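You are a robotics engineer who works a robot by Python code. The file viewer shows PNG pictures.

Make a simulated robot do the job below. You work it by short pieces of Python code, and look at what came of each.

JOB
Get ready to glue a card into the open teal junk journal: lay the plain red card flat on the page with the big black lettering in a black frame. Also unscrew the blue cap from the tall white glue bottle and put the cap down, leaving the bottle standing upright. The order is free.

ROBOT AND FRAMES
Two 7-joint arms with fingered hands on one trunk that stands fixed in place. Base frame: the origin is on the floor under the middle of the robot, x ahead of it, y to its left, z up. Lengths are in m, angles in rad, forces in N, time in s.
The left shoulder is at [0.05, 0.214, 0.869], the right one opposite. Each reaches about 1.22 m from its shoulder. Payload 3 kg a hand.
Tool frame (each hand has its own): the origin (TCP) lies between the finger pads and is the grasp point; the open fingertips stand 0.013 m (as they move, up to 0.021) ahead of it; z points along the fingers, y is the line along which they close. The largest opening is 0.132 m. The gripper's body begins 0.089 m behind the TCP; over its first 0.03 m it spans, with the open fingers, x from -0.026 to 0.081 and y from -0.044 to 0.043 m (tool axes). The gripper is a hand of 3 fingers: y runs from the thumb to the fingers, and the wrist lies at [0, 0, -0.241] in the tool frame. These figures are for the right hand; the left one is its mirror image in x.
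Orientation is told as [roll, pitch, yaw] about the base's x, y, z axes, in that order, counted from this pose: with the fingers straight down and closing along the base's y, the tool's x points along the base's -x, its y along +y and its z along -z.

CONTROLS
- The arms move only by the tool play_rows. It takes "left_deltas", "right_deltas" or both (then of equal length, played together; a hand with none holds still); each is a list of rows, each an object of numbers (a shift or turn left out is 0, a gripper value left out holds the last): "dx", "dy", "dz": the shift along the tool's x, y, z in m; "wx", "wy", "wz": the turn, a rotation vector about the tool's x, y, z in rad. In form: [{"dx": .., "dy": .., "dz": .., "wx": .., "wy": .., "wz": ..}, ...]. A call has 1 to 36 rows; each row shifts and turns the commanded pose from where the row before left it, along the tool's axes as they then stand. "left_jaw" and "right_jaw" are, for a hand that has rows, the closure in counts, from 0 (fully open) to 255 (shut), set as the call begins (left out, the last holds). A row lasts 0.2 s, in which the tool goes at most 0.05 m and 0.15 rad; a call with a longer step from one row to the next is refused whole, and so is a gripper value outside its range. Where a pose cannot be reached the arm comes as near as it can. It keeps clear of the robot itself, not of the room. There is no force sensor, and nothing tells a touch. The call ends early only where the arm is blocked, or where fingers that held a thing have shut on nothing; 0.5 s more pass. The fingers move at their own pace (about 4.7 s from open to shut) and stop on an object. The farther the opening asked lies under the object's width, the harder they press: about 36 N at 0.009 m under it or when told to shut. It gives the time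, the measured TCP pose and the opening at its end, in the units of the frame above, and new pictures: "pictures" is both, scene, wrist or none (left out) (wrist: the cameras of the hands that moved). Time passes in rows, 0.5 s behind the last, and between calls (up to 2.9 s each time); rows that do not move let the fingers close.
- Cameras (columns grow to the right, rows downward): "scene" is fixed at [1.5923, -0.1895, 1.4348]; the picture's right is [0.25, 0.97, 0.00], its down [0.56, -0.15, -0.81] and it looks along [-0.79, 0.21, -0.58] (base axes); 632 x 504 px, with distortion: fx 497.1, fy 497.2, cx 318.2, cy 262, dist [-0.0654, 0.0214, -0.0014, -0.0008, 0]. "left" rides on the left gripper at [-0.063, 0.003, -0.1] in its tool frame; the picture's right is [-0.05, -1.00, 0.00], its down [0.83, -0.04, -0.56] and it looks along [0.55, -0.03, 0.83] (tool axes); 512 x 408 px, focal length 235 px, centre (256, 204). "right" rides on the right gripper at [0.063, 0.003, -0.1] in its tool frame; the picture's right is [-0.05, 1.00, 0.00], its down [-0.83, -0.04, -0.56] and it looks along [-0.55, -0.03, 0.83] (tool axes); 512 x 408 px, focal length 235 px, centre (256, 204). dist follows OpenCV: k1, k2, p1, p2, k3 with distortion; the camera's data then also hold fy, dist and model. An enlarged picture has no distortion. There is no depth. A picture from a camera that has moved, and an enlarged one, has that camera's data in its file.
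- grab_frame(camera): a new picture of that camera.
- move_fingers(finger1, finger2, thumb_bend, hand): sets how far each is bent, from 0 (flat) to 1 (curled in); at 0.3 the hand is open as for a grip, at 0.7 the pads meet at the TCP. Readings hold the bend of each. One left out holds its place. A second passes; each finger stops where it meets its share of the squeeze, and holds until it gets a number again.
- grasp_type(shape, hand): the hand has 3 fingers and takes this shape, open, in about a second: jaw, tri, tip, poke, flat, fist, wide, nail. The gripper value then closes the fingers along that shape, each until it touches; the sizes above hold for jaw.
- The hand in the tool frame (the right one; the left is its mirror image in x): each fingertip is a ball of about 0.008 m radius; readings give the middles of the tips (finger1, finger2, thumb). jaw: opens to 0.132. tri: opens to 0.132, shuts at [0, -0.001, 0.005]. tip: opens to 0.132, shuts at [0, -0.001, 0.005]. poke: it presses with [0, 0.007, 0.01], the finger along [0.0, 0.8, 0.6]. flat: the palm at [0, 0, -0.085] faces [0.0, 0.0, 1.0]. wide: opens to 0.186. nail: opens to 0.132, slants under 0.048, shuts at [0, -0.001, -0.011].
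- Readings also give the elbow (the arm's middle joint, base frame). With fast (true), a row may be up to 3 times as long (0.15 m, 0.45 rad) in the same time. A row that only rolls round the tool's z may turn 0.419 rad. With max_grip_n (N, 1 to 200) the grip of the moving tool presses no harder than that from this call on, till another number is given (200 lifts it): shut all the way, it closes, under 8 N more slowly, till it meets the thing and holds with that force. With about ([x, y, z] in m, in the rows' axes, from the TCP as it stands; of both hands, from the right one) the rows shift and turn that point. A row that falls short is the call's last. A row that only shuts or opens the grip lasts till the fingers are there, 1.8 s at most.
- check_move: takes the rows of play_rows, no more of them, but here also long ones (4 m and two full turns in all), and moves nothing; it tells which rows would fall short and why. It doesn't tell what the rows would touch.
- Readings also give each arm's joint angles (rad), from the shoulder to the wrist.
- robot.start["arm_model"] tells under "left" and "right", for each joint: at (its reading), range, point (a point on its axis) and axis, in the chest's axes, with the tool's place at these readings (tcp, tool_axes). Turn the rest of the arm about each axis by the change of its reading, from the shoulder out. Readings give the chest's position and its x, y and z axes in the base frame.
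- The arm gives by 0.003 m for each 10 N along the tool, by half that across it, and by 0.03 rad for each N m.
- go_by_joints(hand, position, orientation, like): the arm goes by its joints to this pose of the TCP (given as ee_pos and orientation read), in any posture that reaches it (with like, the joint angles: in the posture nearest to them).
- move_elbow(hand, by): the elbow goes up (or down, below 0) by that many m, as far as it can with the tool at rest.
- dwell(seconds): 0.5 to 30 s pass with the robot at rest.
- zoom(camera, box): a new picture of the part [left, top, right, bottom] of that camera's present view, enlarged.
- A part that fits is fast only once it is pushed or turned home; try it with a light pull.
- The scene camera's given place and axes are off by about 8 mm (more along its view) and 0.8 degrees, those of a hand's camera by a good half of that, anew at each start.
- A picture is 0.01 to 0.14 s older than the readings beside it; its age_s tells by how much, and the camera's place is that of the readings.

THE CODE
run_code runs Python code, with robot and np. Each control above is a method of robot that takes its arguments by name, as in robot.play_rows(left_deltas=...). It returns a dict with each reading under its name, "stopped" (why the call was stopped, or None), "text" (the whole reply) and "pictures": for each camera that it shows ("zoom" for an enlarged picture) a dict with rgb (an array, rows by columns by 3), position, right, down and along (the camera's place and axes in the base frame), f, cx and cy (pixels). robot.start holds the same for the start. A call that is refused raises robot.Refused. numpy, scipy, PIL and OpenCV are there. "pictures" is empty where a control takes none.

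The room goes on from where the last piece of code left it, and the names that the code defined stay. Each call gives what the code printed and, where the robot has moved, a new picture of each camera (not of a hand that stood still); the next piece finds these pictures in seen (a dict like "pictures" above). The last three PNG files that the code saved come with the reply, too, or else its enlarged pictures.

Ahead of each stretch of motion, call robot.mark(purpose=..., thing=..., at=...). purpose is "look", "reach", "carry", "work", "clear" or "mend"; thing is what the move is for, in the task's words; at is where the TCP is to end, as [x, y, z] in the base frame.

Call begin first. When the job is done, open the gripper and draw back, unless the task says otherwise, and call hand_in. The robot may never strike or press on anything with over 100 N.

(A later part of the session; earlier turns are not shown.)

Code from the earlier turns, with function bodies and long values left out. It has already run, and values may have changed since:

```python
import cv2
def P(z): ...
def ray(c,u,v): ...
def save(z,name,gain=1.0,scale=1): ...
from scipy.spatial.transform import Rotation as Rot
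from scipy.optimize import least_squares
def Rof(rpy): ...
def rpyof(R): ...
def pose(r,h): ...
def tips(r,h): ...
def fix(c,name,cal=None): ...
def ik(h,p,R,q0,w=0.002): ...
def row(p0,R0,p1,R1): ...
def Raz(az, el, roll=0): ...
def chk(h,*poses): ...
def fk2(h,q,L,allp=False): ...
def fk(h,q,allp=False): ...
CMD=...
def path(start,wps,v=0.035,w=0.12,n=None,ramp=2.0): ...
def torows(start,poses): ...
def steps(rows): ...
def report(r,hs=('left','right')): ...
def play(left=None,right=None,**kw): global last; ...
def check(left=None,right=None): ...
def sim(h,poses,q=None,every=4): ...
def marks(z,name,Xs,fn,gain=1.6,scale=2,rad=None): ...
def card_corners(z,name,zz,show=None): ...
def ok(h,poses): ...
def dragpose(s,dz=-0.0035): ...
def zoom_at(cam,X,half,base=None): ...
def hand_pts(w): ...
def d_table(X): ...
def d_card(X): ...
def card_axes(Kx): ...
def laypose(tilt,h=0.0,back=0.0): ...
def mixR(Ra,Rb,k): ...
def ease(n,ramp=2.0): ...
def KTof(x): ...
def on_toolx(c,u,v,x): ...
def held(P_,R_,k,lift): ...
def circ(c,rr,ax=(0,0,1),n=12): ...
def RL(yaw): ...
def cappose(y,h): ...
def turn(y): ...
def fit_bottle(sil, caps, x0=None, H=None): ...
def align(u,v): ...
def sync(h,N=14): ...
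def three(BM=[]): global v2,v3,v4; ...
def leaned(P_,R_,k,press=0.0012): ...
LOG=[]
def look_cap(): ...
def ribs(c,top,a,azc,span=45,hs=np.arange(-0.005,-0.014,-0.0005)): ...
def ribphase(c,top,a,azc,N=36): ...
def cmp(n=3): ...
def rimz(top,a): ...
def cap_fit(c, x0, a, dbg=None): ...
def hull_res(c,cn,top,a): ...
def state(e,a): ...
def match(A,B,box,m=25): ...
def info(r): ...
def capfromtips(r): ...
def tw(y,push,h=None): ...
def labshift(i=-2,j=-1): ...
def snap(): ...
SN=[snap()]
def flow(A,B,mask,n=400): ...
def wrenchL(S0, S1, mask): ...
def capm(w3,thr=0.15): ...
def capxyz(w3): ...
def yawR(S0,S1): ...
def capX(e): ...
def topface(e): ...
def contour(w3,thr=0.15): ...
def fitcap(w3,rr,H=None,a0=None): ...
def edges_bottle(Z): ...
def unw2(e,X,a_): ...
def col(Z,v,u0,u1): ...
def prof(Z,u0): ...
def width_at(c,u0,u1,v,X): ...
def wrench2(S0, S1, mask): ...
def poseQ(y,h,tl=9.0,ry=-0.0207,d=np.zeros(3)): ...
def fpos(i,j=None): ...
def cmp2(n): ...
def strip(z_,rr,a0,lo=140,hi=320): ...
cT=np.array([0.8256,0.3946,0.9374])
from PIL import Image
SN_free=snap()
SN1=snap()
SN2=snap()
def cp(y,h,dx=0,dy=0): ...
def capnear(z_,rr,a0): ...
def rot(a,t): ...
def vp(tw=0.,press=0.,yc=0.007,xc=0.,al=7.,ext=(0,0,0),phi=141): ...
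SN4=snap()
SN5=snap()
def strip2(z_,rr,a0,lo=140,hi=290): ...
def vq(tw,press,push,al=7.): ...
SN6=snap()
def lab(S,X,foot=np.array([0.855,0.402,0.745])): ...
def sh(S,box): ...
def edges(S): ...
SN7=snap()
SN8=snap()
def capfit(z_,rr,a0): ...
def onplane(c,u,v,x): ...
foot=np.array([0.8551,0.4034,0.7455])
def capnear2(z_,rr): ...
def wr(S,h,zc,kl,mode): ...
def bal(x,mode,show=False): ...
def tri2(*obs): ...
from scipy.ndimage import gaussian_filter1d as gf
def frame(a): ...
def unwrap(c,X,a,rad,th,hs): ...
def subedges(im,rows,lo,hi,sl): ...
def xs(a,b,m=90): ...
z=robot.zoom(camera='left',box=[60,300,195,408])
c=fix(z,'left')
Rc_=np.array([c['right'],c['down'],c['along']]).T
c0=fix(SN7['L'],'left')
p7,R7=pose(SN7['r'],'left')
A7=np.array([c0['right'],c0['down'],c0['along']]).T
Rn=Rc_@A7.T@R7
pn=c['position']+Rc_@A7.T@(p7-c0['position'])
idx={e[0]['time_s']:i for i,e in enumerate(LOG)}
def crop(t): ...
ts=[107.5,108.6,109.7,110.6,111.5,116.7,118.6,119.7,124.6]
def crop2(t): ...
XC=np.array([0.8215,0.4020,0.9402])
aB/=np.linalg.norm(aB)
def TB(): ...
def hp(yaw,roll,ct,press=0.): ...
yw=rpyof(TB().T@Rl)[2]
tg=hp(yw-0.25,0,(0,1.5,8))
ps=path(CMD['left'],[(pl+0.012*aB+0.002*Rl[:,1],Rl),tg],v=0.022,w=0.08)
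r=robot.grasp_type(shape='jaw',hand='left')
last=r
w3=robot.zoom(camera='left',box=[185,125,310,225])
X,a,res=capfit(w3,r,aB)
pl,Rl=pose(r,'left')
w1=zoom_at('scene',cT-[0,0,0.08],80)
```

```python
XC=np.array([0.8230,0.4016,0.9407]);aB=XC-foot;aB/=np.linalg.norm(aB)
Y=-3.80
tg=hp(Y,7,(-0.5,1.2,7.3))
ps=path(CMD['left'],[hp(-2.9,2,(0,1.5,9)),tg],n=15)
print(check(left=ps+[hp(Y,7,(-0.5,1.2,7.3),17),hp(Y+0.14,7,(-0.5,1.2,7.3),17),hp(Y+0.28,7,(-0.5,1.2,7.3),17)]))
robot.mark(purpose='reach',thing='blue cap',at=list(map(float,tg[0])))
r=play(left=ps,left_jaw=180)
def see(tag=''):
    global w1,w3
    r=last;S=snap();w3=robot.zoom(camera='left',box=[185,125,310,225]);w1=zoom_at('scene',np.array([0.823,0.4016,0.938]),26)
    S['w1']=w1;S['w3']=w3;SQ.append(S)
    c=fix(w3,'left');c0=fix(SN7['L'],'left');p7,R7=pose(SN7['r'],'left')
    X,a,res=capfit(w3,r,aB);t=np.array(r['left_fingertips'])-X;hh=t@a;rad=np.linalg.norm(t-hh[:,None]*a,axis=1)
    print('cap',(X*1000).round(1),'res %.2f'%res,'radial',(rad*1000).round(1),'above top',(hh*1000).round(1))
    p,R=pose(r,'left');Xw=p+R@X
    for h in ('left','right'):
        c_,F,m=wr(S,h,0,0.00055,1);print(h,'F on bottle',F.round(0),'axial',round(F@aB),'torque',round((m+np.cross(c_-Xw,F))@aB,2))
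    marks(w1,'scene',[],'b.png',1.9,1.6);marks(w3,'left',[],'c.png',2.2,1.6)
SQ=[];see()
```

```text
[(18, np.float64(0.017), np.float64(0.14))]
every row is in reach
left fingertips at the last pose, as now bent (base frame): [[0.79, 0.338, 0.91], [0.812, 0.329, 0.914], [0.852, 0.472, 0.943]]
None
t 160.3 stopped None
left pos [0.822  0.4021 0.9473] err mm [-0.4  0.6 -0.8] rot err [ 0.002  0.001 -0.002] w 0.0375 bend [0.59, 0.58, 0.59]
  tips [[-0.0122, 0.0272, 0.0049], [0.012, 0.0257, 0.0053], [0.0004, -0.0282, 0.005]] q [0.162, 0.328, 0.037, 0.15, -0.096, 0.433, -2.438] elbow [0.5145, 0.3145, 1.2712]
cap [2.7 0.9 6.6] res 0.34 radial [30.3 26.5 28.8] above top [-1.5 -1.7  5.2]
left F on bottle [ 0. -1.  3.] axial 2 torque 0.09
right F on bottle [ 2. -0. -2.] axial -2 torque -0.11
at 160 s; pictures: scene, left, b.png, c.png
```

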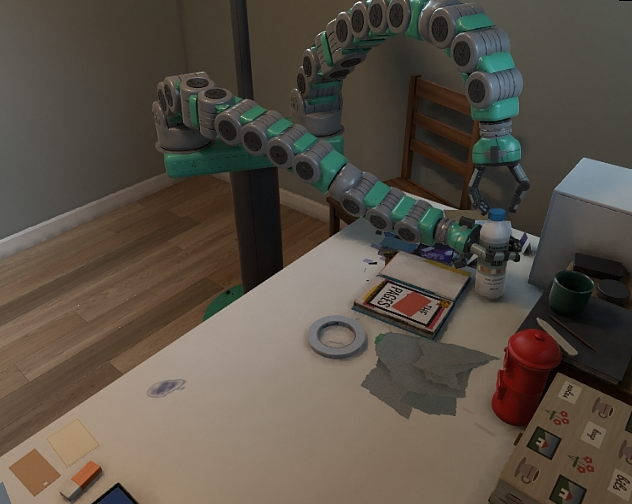

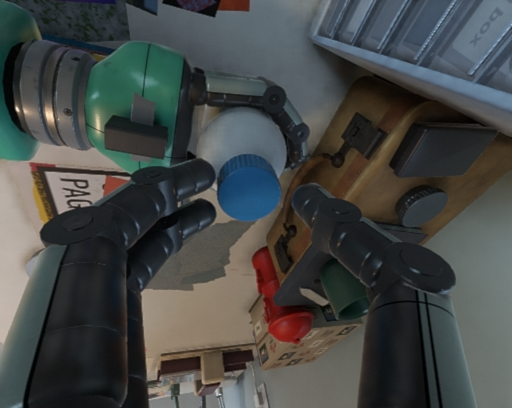

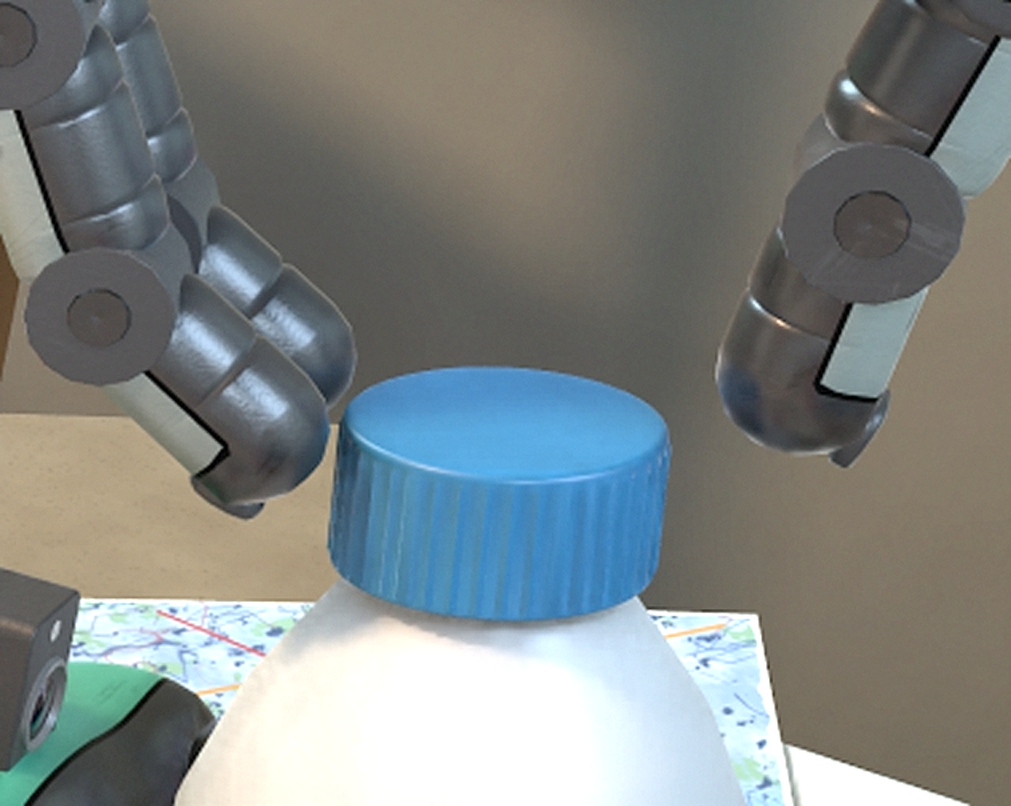

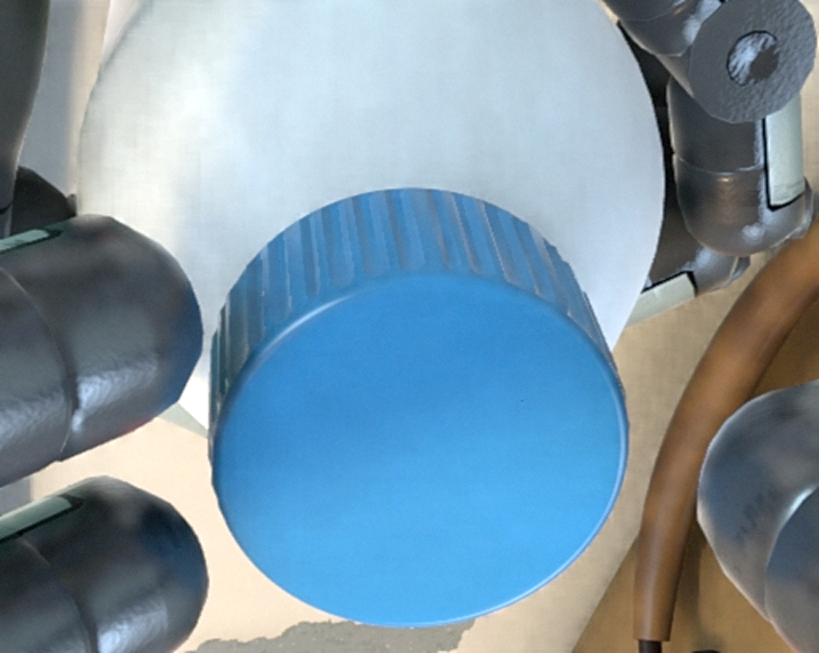

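```python
HE=[]
for S in SN+[SN_free,SN1,SN2,SN4,SN5,SN6,SN7,SN8]:
    c=fix(S['L'],'left');p,R=pose(S['r'],'left');HE.append((R.T@(c['position']-p),R.T@np.array([c['right'],c['down'],c['along']]).T))
hep=np.median([h[0] for h in HE],0);heR=Rot.from_matrix([h[1] for h in HE]).mean().as_matrix();print(hep,np.std([h[0] for h in HE],0))
def camrel(z_,rr):
    c=fix(z_,'left');p,R=pose(rr,'left');X,a,res=capfit(z_,rr,aB);Xw=p+R@X;A=np.array([c['right'],c['down'],c['along']]).T
    return ((hep+heR@A.T@(Xw-c['position']))*1000).round(1)
print(camrel(w3,last))
CT=np.array([-0.5,1.2,6.9])
r=play(left=[hp(Y,7,CT)]*3,left_jaw=255,max_grip_n=8);see();print(camrel(w3,last))
```

```text
[-0.0633  0.0018 -0.0975] [0.0008 0.001  0.0007]
[1.6 0.7 6.4]
t 162.0 stopped None
left pos [0.8228 0.4016 0.9486] err mm [0.3 0.1 0.9] rot err [ 0.001 -0.001 -0.   ] w 0.0213 bend [0.64, 0.63, 0.65]
  tips [[-0.0115, 0.0185, 0.0054], [0.0122, 0.0192, 0.0051], [-0.0001, -0.0149, 0.0035]] q [0.162, 0.328, 0.037, 0.15, -0.096, 0.433, -2.436] elbow [0.5141, 0.3155, 1.2724]
cap [2.4 0.6 8.6] res 1.66 radial [22.9 21.3 14.9] above top [1.  1.2 7. ]
left F on bottle [-0. -0. -3.] axial -3 torque 0.02
right F on bottle [-2. -1. -0.] axial 0 torque 0.22
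[ 1.2 -1.2  7.3]
at 162 s; pictures: scene, left, b.png, c.png
```

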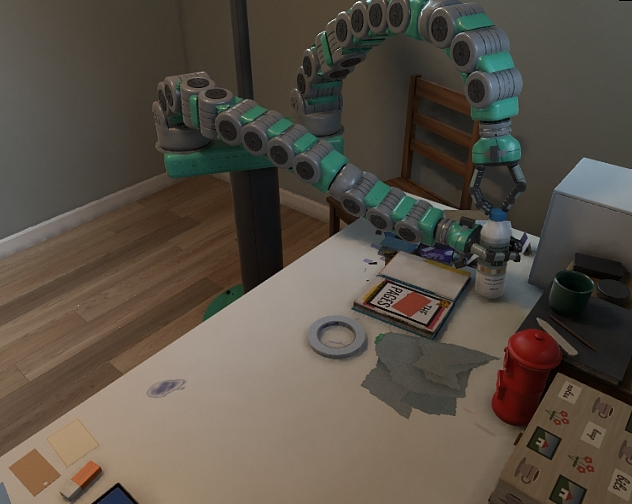

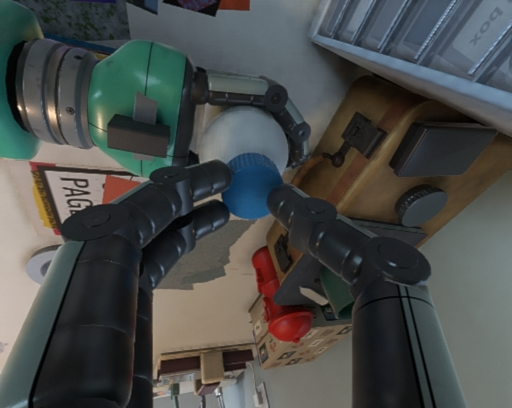

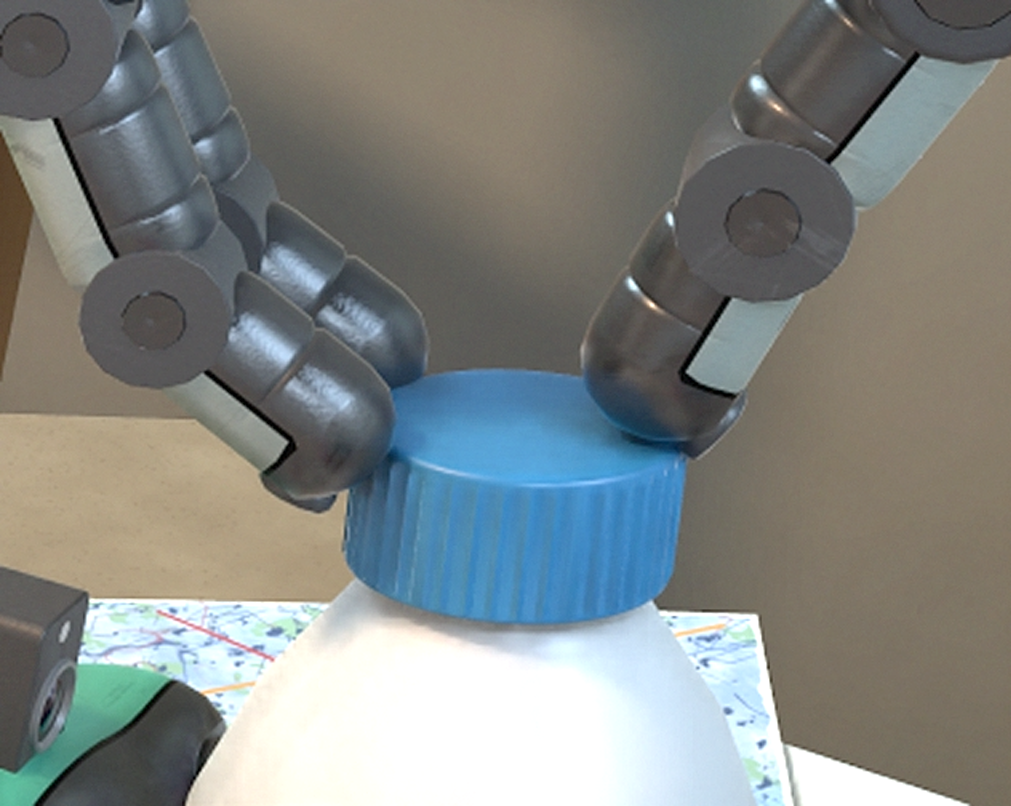

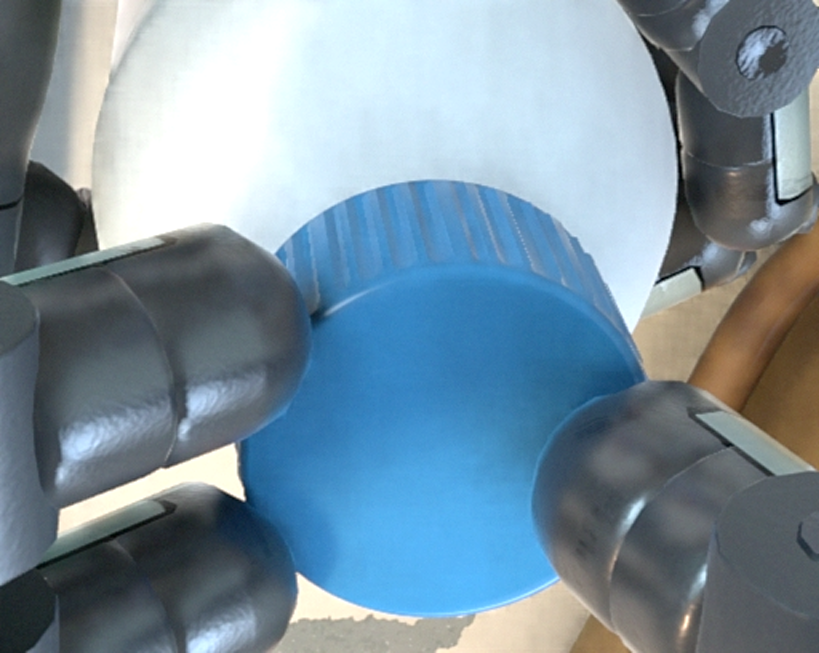

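```python
robot.mark(purpose='work',thing='blue cap',at=list(map(float,hp(Y,7,CT,4)[0])))
CT=np.array([-1.0,1.0,6.9])
r=play(left=[hp(Y,7,CT,p_) for p_ in (3,6)]);see();print(camrel(w3,last))
import shutil;shutil.copy('b.png','a.png')
r=play(left=[CMD['left']]*8,left_jaw=255,max_grip_n=200);see();print(camrel(w3,last))
```

```text
t 162.8 stopped None
left pos [0.822  0.4011 0.9471] err mm [-1.7  0.   5.3] rot err [ 0.006 -0.006 -0.002] w 0.0206 bend [0.64, 0.63, 0.65]
  tips [[-0.0121, 0.0172, 0.0043], [0.0127, 0.0195, 0.0051], [-0.0001, -0.0149, 0.0035]] q [0.162, 0.326, 0.035, 0.154, -0.098, 0.428, -2.431] elbow [0.5131, 0.3137, 1.2761]
cap [ 2.3 -0.9  6.3] res 1.69 radial [23.2 22.9 13.7] above top [-0.4 -1.4  4.6]
left F on bottle [  5.   1. -18.] axial -18 torque 0.08
right F on bottle [-4. -1. -0.] axial 0 torque 0.07
[ 1.1 -1.8  6.5]
t 164.9 stopped None
left pos [0.822  0.401  0.9471] err mm [-1.7 -0.1  5.3] rot err [ 0.004 -0.005 -0.002] w 0.0212 bend [0.65, 0.65, 0.65]
  tips [[-0.0117, 0.0168, 0.0048], [0.0112, 0.0183, 0.0046], [-0.0001, -0.0149, 0.0035]] q [0.162, 0.326, 0.035, 0.154, -0.098, 0.428, -2.433] elbow [0.5131, 0.3137, 1.2761]
cap [ 2.3 -1.   6.4] res 2.73 radial [22.7 21.3 13.6] above top [-0.8 -0.7  4.6]
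left F on bottle [  5.   1. -18.] axial -18 torque 0.08
right F on bottle [-4. -1.  0.] axial 1 torque 0.14
[ 1.1 -1.9  6.5]
at 165 s; pictures: scene, a.png, b.png, c.png
```

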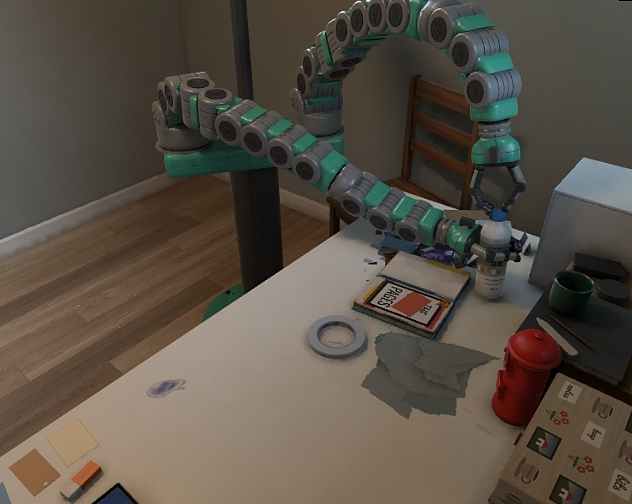

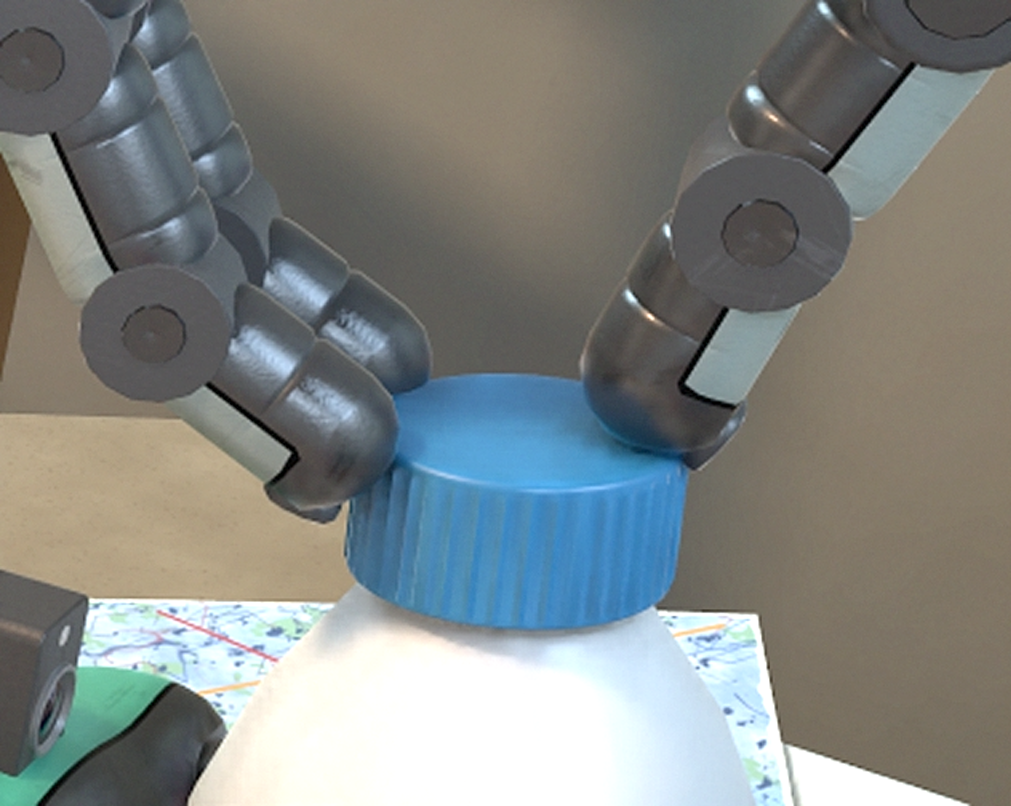

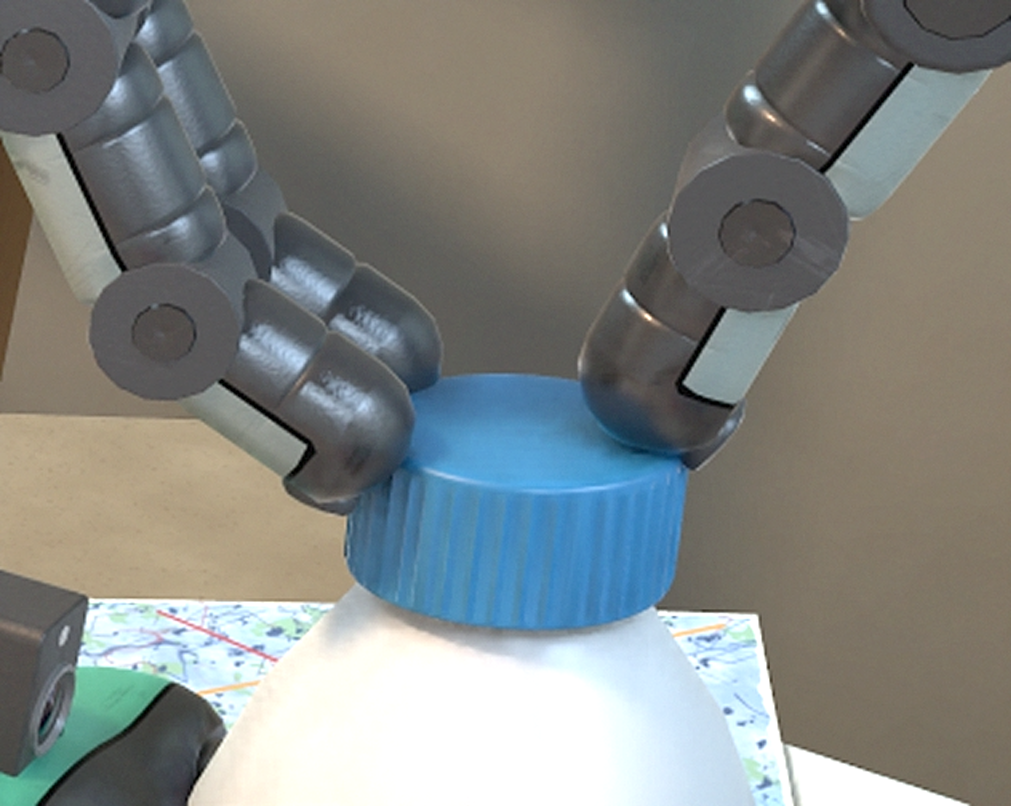

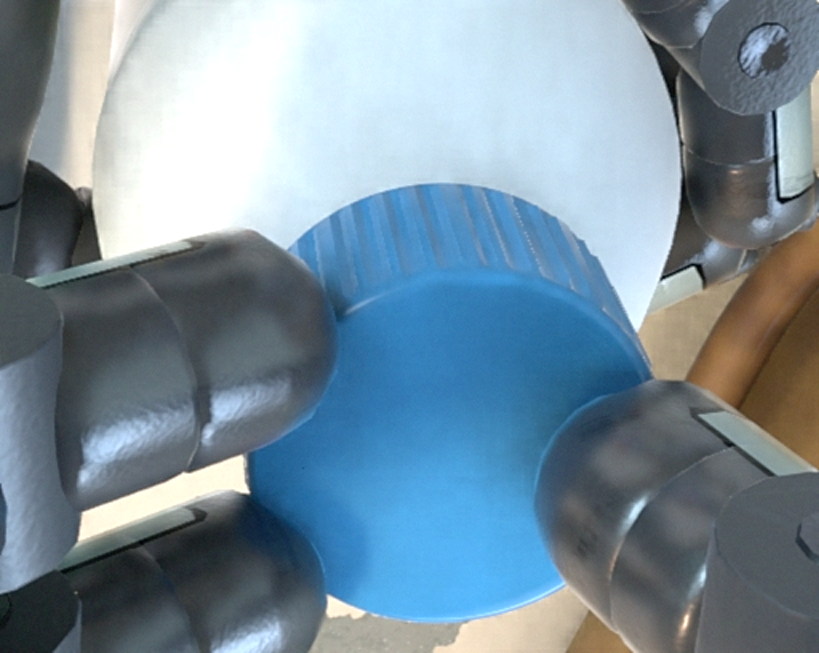

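```python
ps=[hp(Y+d,7,CT,p_) for d,p_ in ((0,10),(0.005,13.5),(0.03,15),(0.08,15.3),(0.14,15.3),(0.19,15.3))]
r=play(left=ps)
if r['stopped']: CMD.update({h:sync(h,10) for h in ('left','right')})
see();print(camrel(w3,last))
Image.fromarray(np.vstack([strip(S['w3'],S['r'],aB,80,230) for S in SQ[:1]+SQ[-2:]])).save('a.png')
```

```text
t 166.6 stopped None
left pos [0.8256 0.4008 0.9466] err mm [ 0.3 -0.6 14. ] rot err [ 0.014 -0.012 -0.019] w 0.0215 bend [0.65, 0.65, 0.65]
  tips [[-0.0117, 0.0168, 0.0048], [0.0122, 0.0172, 0.0028], [0.0003, -0.0159, 0.0035]] q [0.15, 0.333, 0.035, 0.143, -0.117, 0.438, -2.248] elbow [0.5201, 0.3074, 1.2705]
cap [0.4 0.8 6.1] res 2.14 radial [20.1 20.4 16.2] above top [-1.   1.1  4.8]
left F on bottle [  4.   3. -45.] axial -45 torque 0.69
right F on bottle [-4. -5. -1.] axial 0 torque -0.47
[-0.1 -2.3  5.9]
160.3 [0.8251 0.4005 0.941 ] [2.7 0.9 6.6] 0.34 154.2
164.9 [0.8259 0.4011 0.9415] [ 2.3 -1.   6.4] 2.73 156.9
166.6 [0.827  0.4007 0.9406] [0.4 0.8 6.1] 2.14 167.9
at 167 s; pictures: scene, right, left, b.png, c.png, a.png
```

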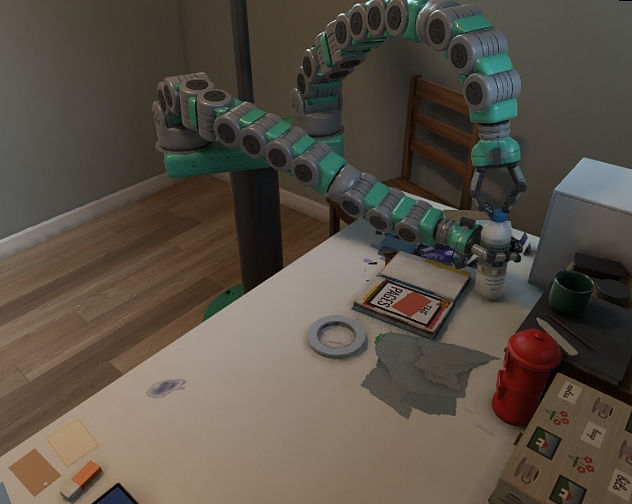

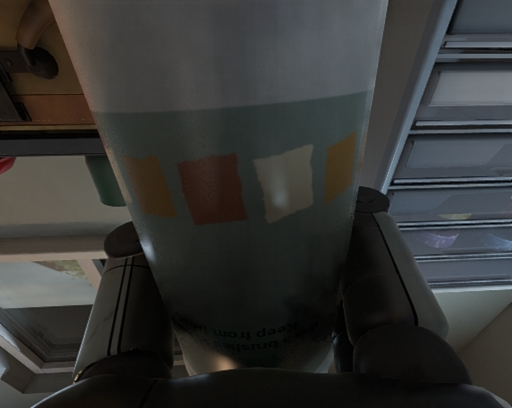

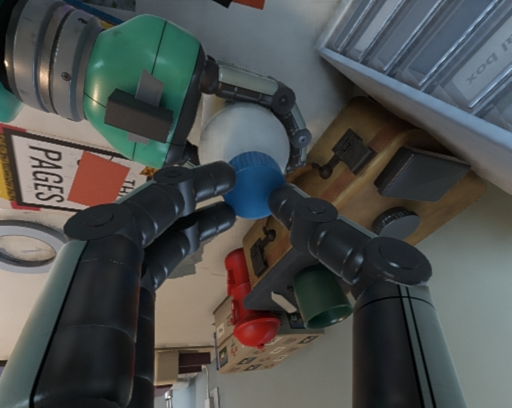

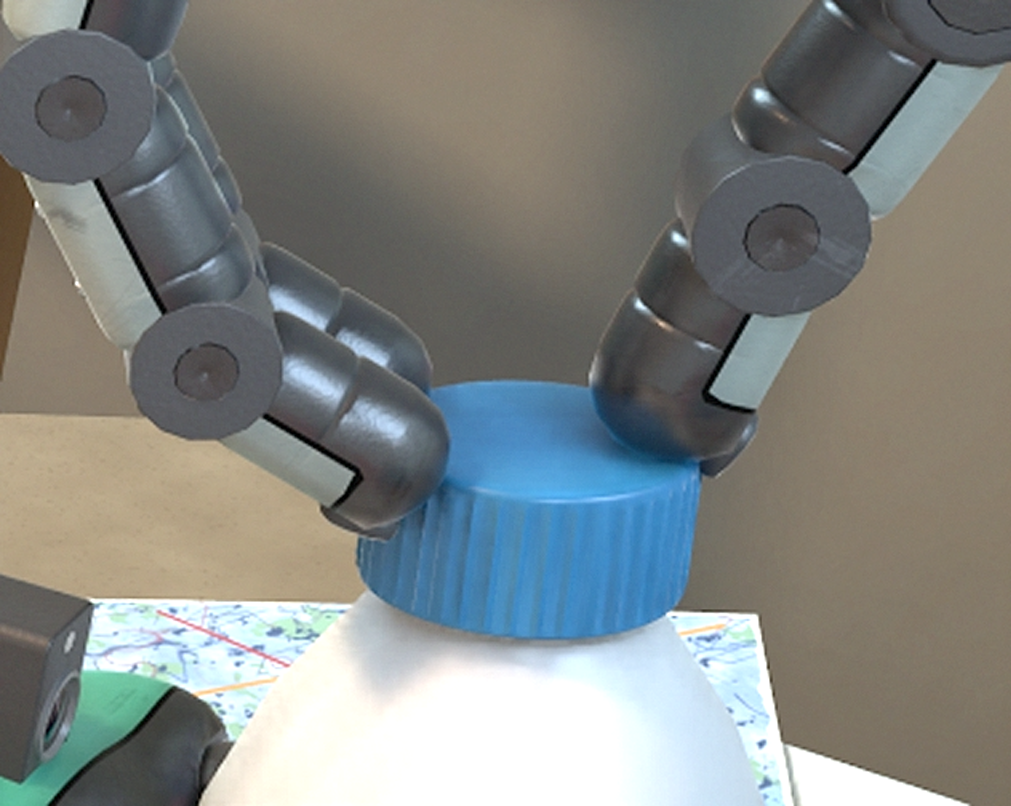

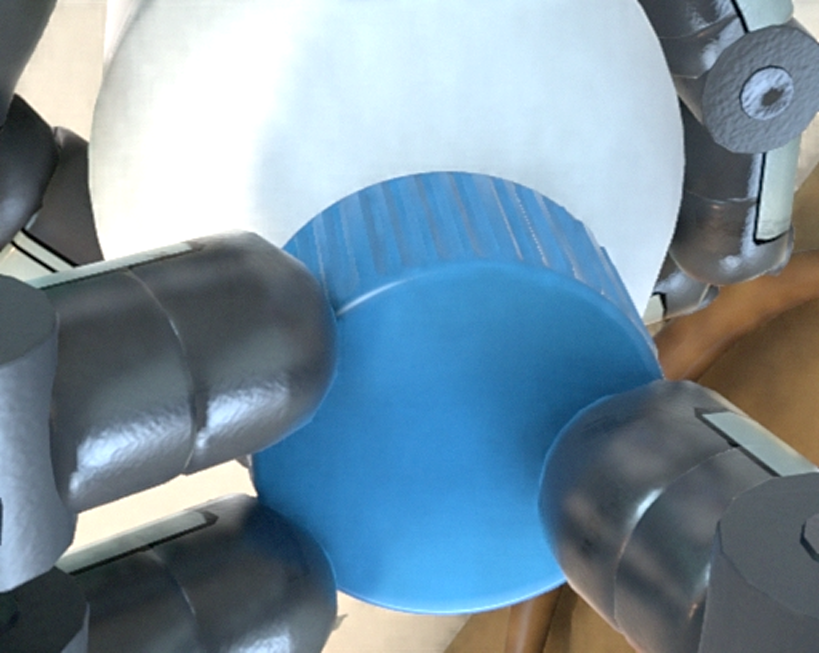

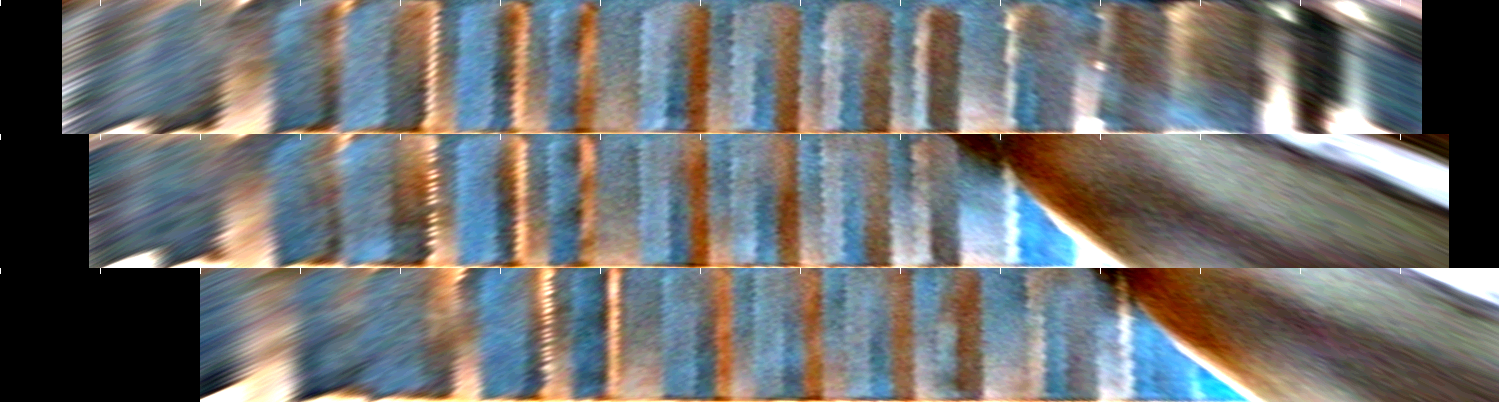

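```python
ps=[hp(Y+d,7,CT+[x,0,0],15.5) for d,x in ((0.23,1),(0.29,2),(0.35,2.5),(0.39,2.5))]
r=play(left=ps)
if r['stopped']: CMD.update({h:sync(h,10) for h in ('left','right')})
see();print(camrel(w3,last))
Image.fromarray(np.vstack([strip(S['w3'],S['r'],aB,80,230) for S in SQ[:1]+SQ[-2:]])).save('a.png')
```

```text
t 167.7 stopped None
left pos [0.8242 0.402  0.9478] err mm [ 1.2 -0.2 15.7] rot err [ 0.016 -0.013 -0.031] w 0.0217 bend [0.66, 0.65, 0.65]
  tips [[-0.012, 0.0161, 0.0048], [0.0122, 0.0172, 0.0028], [0.0005, -0.0142, 0.0029]] q [0.14, 0.339, 0.04, 0.134, -0.134, 0.45, -2.059] elbow [0.5243, 0.3086, 1.264]
cap [-0.  -1.   6.4] res 2.69 radial [20.9 22.2 12.6] above top [-0.9  1.2  5.2]
left F on bottle [  2.   3. -51.] axial -51 torque 1.09
right F on bottle [-0. -4.  1.] axial 1 torque -0.72
[ 0.5 -2.4  5.8]
160.3 [0.8251 0.4005 0.941 ] [2.7 0.9 6.6] 0.34 154.2
166.6 [0.827  0.4007 0.9406] [0.4 0.8 6.1] 2.14 167.9
167.7 [0.8258 0.4038 0.9418] [-0.  -1.   6.4] 2.69 178.4
at 168 s; pictures: scene, left, b.png, c.png, a.png
```

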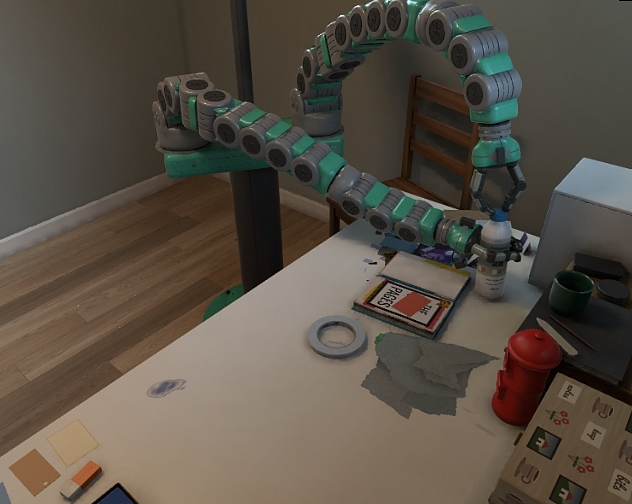

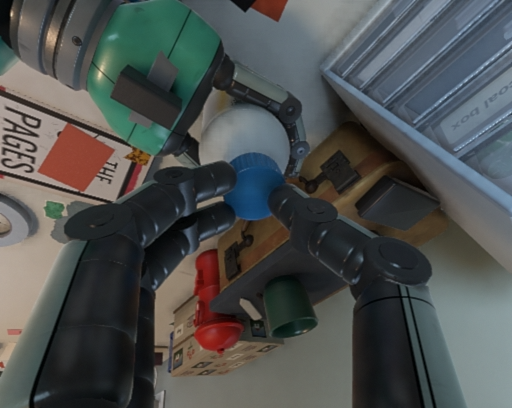

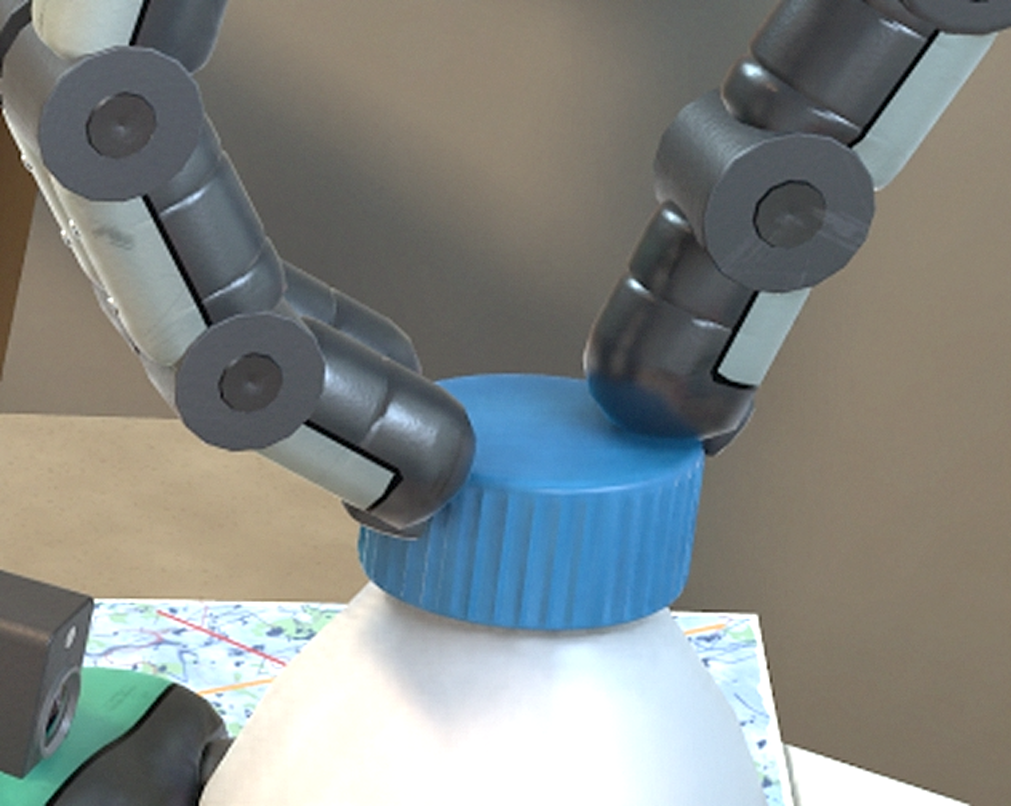

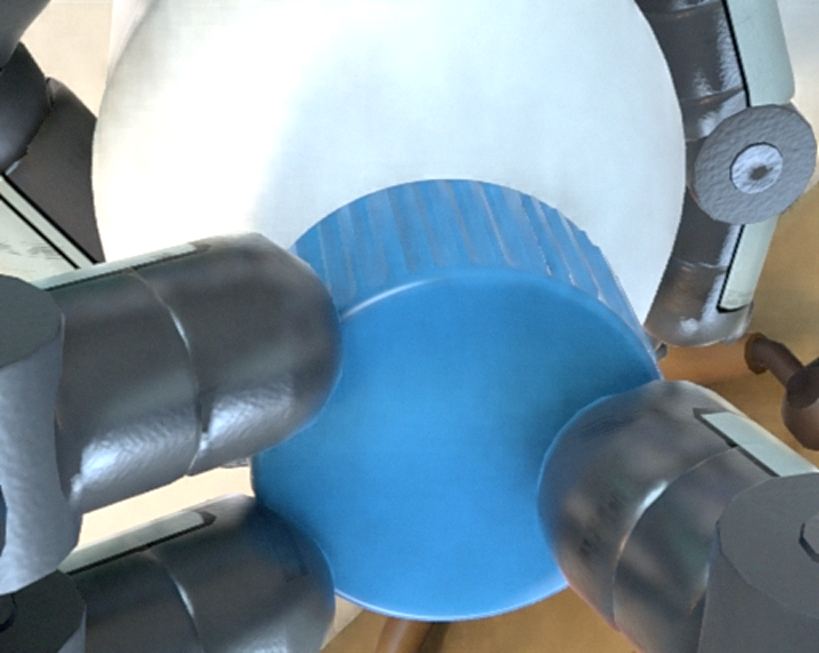

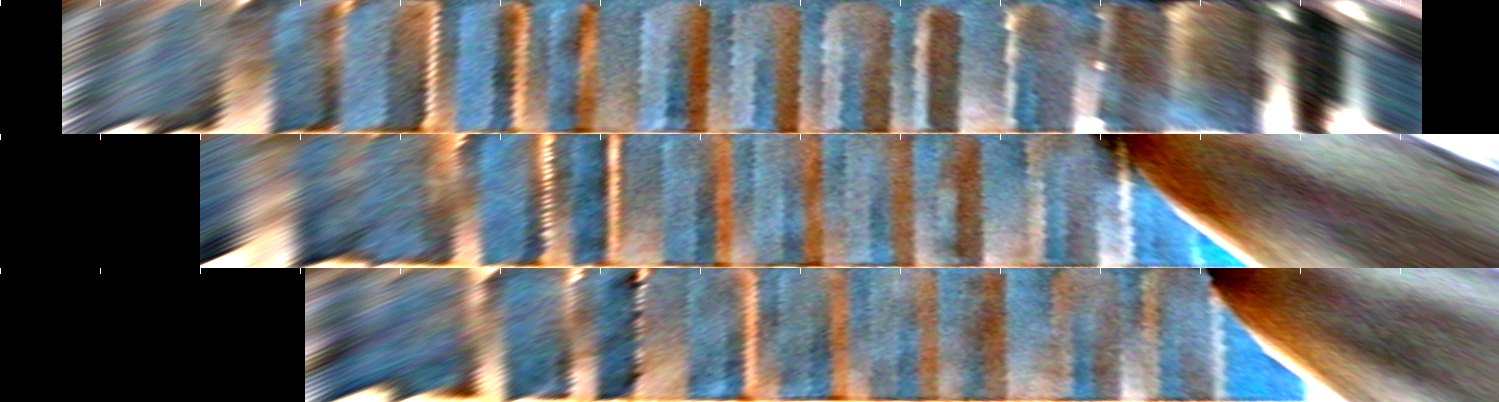

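```python
def prof(S):
    r=S['r'];X,a,res=capfit(S['w3'],r,aB);p,R=pose(r,'left');X=p+R@X;a=X-foot;a/=np.linalg.norm(a);c=fix(S['R'],'right')
    pts=subedges(c['rgb'],range(4,100,3),36,62,0.36)+subedges(c['rgb'],range(4,100,3),374,396,-0.16)
    rays=[ray(c,u,v) for u,v in pts]
    def f(x):
        Y_=X+np.r_[x,0];return np.array([abs((Y_-o)@np.cross(d,a))/np.linalg.norm(np.cross(d,a))-0.0312 for o,d in rays])
    s=least_squares(f,[0,0],loss='cauchy',f_scale=0.0001,x_scale=0.001);Xb=X+np.r_[s.x,0]
    t2=np.arange(90,330,0.05)
    U=unwrap(c,Xb,a,0.0312,t2,np.arange(-0.1245,-0.1165,0.0005)).mean(0);lb=gf((U[:,0]-U[:,2])/U.sum(1).clip(1),6,order=1);lb[np.abs(t2-217)>42]=0
    cl=fix(S['w3'],'left');d=cl['position']-X;e,g=frame(a);azc=np.degrees(np.arctan2(d@g,d@e))%360
    V=unwrap(cl,X,a,0.017,t2,np.arange(-0.012,-0.004,0.0002)).mean(0);rb=np.sqrt(np.linalg.norm(gf(V,6,axis=0,order=1),axis=1));rb-=gf(rb,60);rb[(t2-azc>15)|(t2-azc<-45)]=0
    return lb,rb,azc
PF=[prof(S) for S in SQ]
def turns():
    while len(PF)<len(SQ): PF.append(prof(SQ[len(PF)]))
    cb=0
    for i in range(1,len(SQ)):
        cb+=xs(PF[i-1][1],PF[i][1],85);bb=xs(PF[0][0],PF[i][0],200)
        print(SQ[i]['r']['time_s'],'azc %.1f cap %.2f bottle %.2f diff-parallax %.2f'%(PF[i][2],cb,bb,cb-bb-0.033*(PF[i][2]-PF[0][2])))
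turns()
```

```text
162.0 azc 156.6 cap -0.10 bottle -0.45 diff-parallax 0.28
162.8 azc 157.6 cap -0.10 bottle -0.15 diff-parallax -0.05
164.9 azc 157.6 cap -0.10 bottle -0.10 diff-parallax -0.10
166.6 azc 168.2 cap 2.65 bottle 1.75 diff-parallax 0.45
167.7 azc 179.4 cap 4.80 bottle 2.50 diff-parallax 1.48
at 168 s; pictures: none, as the robot has not moved
```

```python
ps=[hp(Y+d,7,CT+[x,0,0],15.1) for d,x in ((0.43,2.8),(0.50,3.2),(0.57,3.5),(0.62,3.5))]
r=play(left=ps)
if r['stopped']: CMD.update({h:sync(h,10) for h in ('left','right')})
see();print(camrel(w3,last));turns()
Image.fromarray(np.vstack([strip(S['w3'],S['r'],aB,90,240) for S in SQ[:1]+SQ[-3:]])).save('a.png')
```

```text
t 168.8 stopped None
left pos [0.8236 0.4004 0.947 ] err mm [ 1.7 -1.5 14.7] rot err [ 0.016 -0.016 -0.022] w 0.0219 bend [0.65, 0.65, 0.65]
  tips [[-0.0121, 0.0171, 0.0034], [0.0122, 0.0172, 0.0028], [0.0005, -0.0142, 0.0029]] q [0.117, 0.347, 0.051, 0.117, -0.154, 0.473, -1.824] elbow [0.5277, 0.3038, 1.2592]
cap [-0.1 -1.5  5.3] res 2.59 radial [22.2 22.5 12.3] above top [-0.9  0.1  4.1]
left F on bottle [  0.   6. -48.] axial -47 torque 0.79
right F on bottle [ 1. -2.  0.] axial 0 torque -0.38
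[ 0.7 -2.3  5.9]
162.0 azc 156.6 cap -0.10 bottle -0.45 diff-parallax 0.28
162.8 azc 157.6 cap -0.10 bottle -0.15 diff-parallax -0.05
164.9 azc 157.6 cap -0.10 bottle -0.10 diff-parallax -0.10
166.6 azc 168.2 cap 2.65 bottle 1.75 diff-parallax 0.45
167.7 azc 179.4 cap 4.80 bottle 2.50 diff-parallax 1.48
168.8 azc 192.2 cap 1.40 bottle 1.70 diff-parallax -1.54
160.3 [0.8251 0.4005 0.941 ] [2.7 0.9 6.6] 0.34 154.2
166.6 [0.827  0.4007 0.9406] [0.4 0.8 6.1] 2.14 167.9
167.7 [0.8258 0.4038 0.9418] [-0.  -1.   6.4] 2.69 178.4
168.8 [0.8245 0.4026 0.9421] [-0.1 -1.5  5.3] 2.59 192.0
at 169 s; pictures: scene, left, b.png, c.png, a.png
```

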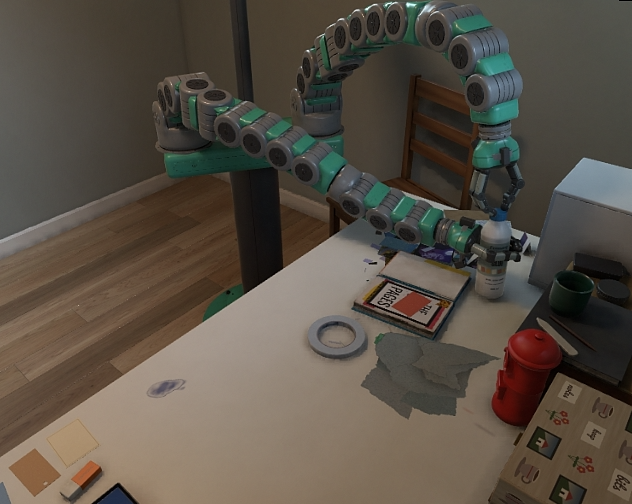

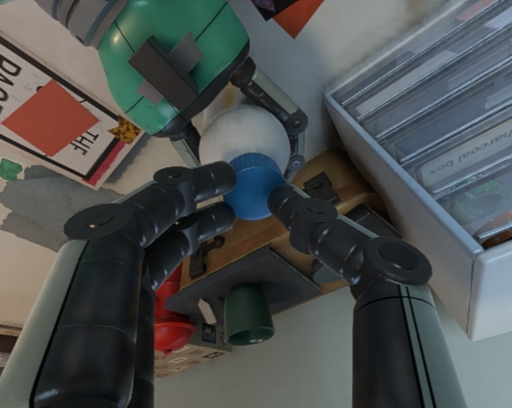

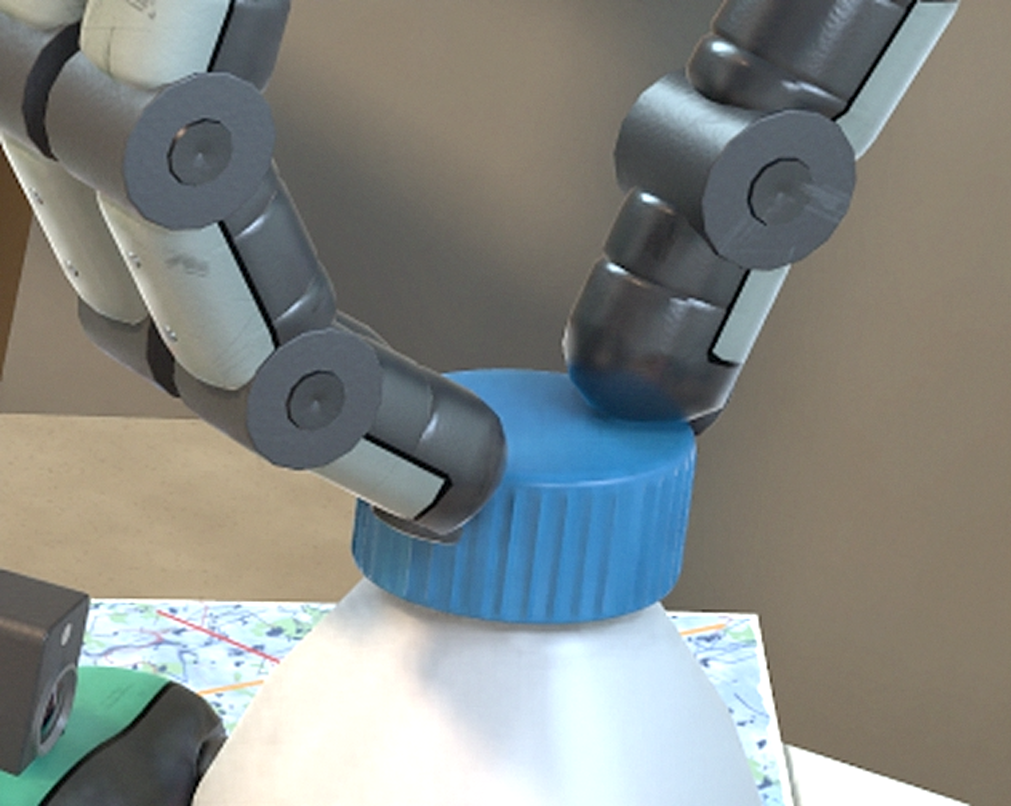

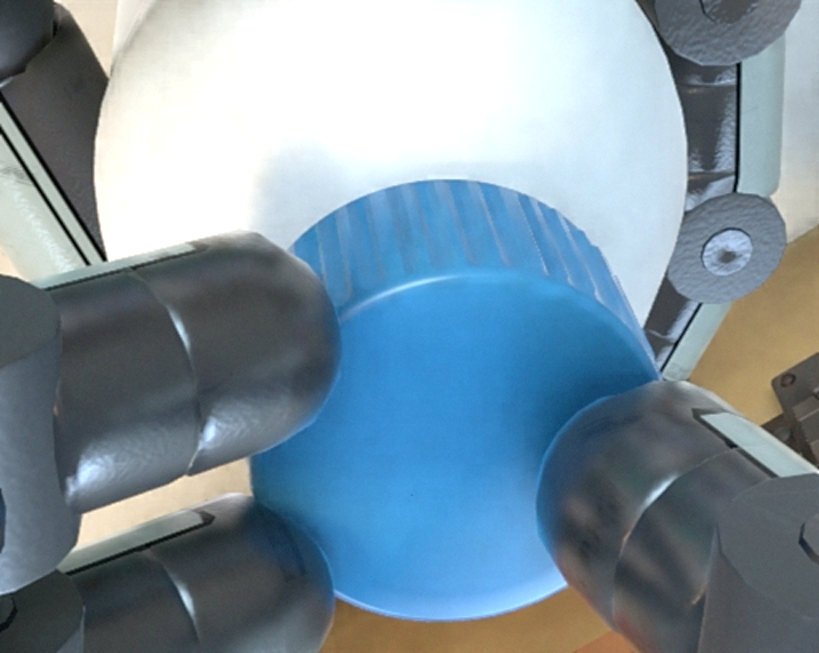

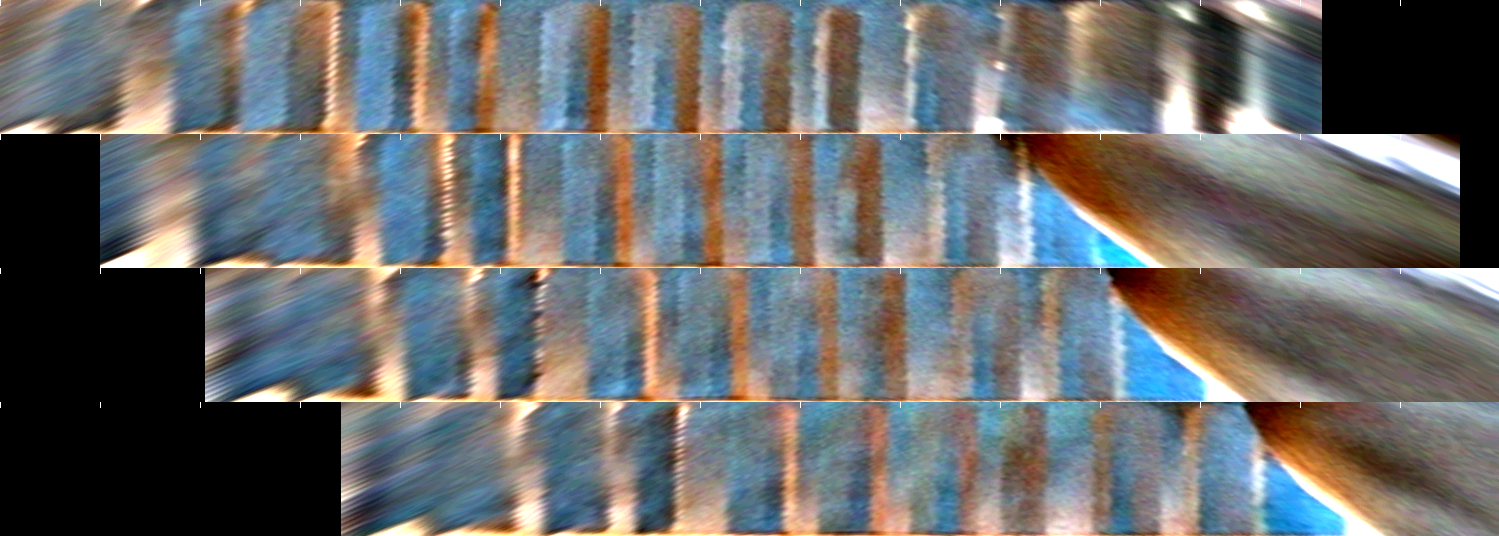

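```python
ps=[hp(Y+d,7,CT+[x,0,0],p_) for d,x,p_ in ((0.68,3.4,14.6),(0.78,3.1,14),(0.90,2.7,13),(1.02,2.3,12),(1.14,1.9,10.5),(1.24,1.5,9),(1.30,1.3,8))]
print(check(left=ps))
r=play(left=ps)
if r['stopped']: CMD.update({h:sync(h,10) for h in ('left','right')})
see();print(camrel(w3,last));print(sh(SQ[-1],(170,135,330,232)),edges(SQ[-1]))
save({'rgb':np.vstack([P(S['w3'])['rgb'][100:220,150:440] for S in SQ[-3:]])},'a.png',2.0,3)
```

```text
[(7, np.float64(0.0016), np.float64(0.12))]
every row is in reach
left fingertips at the last pose, as now bent (base frame): [[0.824, 0.381, 0.933], [0.843, 0.396, 0.937], [0.814, 0.414, 0.937]]
None
t 170.7 stopped None
left pos [0.8238 0.4005 0.9486] err mm [ 1.  -1.1  9. ] rot err [ 0.011 -0.006  0.001] w 0.0216 bend [0.65, 0.65, 0.65]
  tips [[-0.0121, 0.0171, 0.0034], [0.0115, 0.0168, 0.0037], [0.0005, -0.0142, 0.0029]] q [-0.023, 0.414, 0.138, 0.0, -0.183, 0.59, -1.213] elbow [0.5562, 0.2959, 1.2187]
cap [ 1.3 -2.4  6.4] res 2.19 radial [23.9 21.9 11.2] above top [0.3 0.3 4.9]
left F on bottle [ -1.   3. -30.] axial -29 torque 0.02
right F on bottle [-2. -1.  3.] axial 3 torque 0.14
[ 0.9 -2.1  5.8]
(-2.8, 6.4, 0.98) [52, 382, 60, 379]
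at 171 s; pictures: scene, left, b.png, c.png, a.png
```

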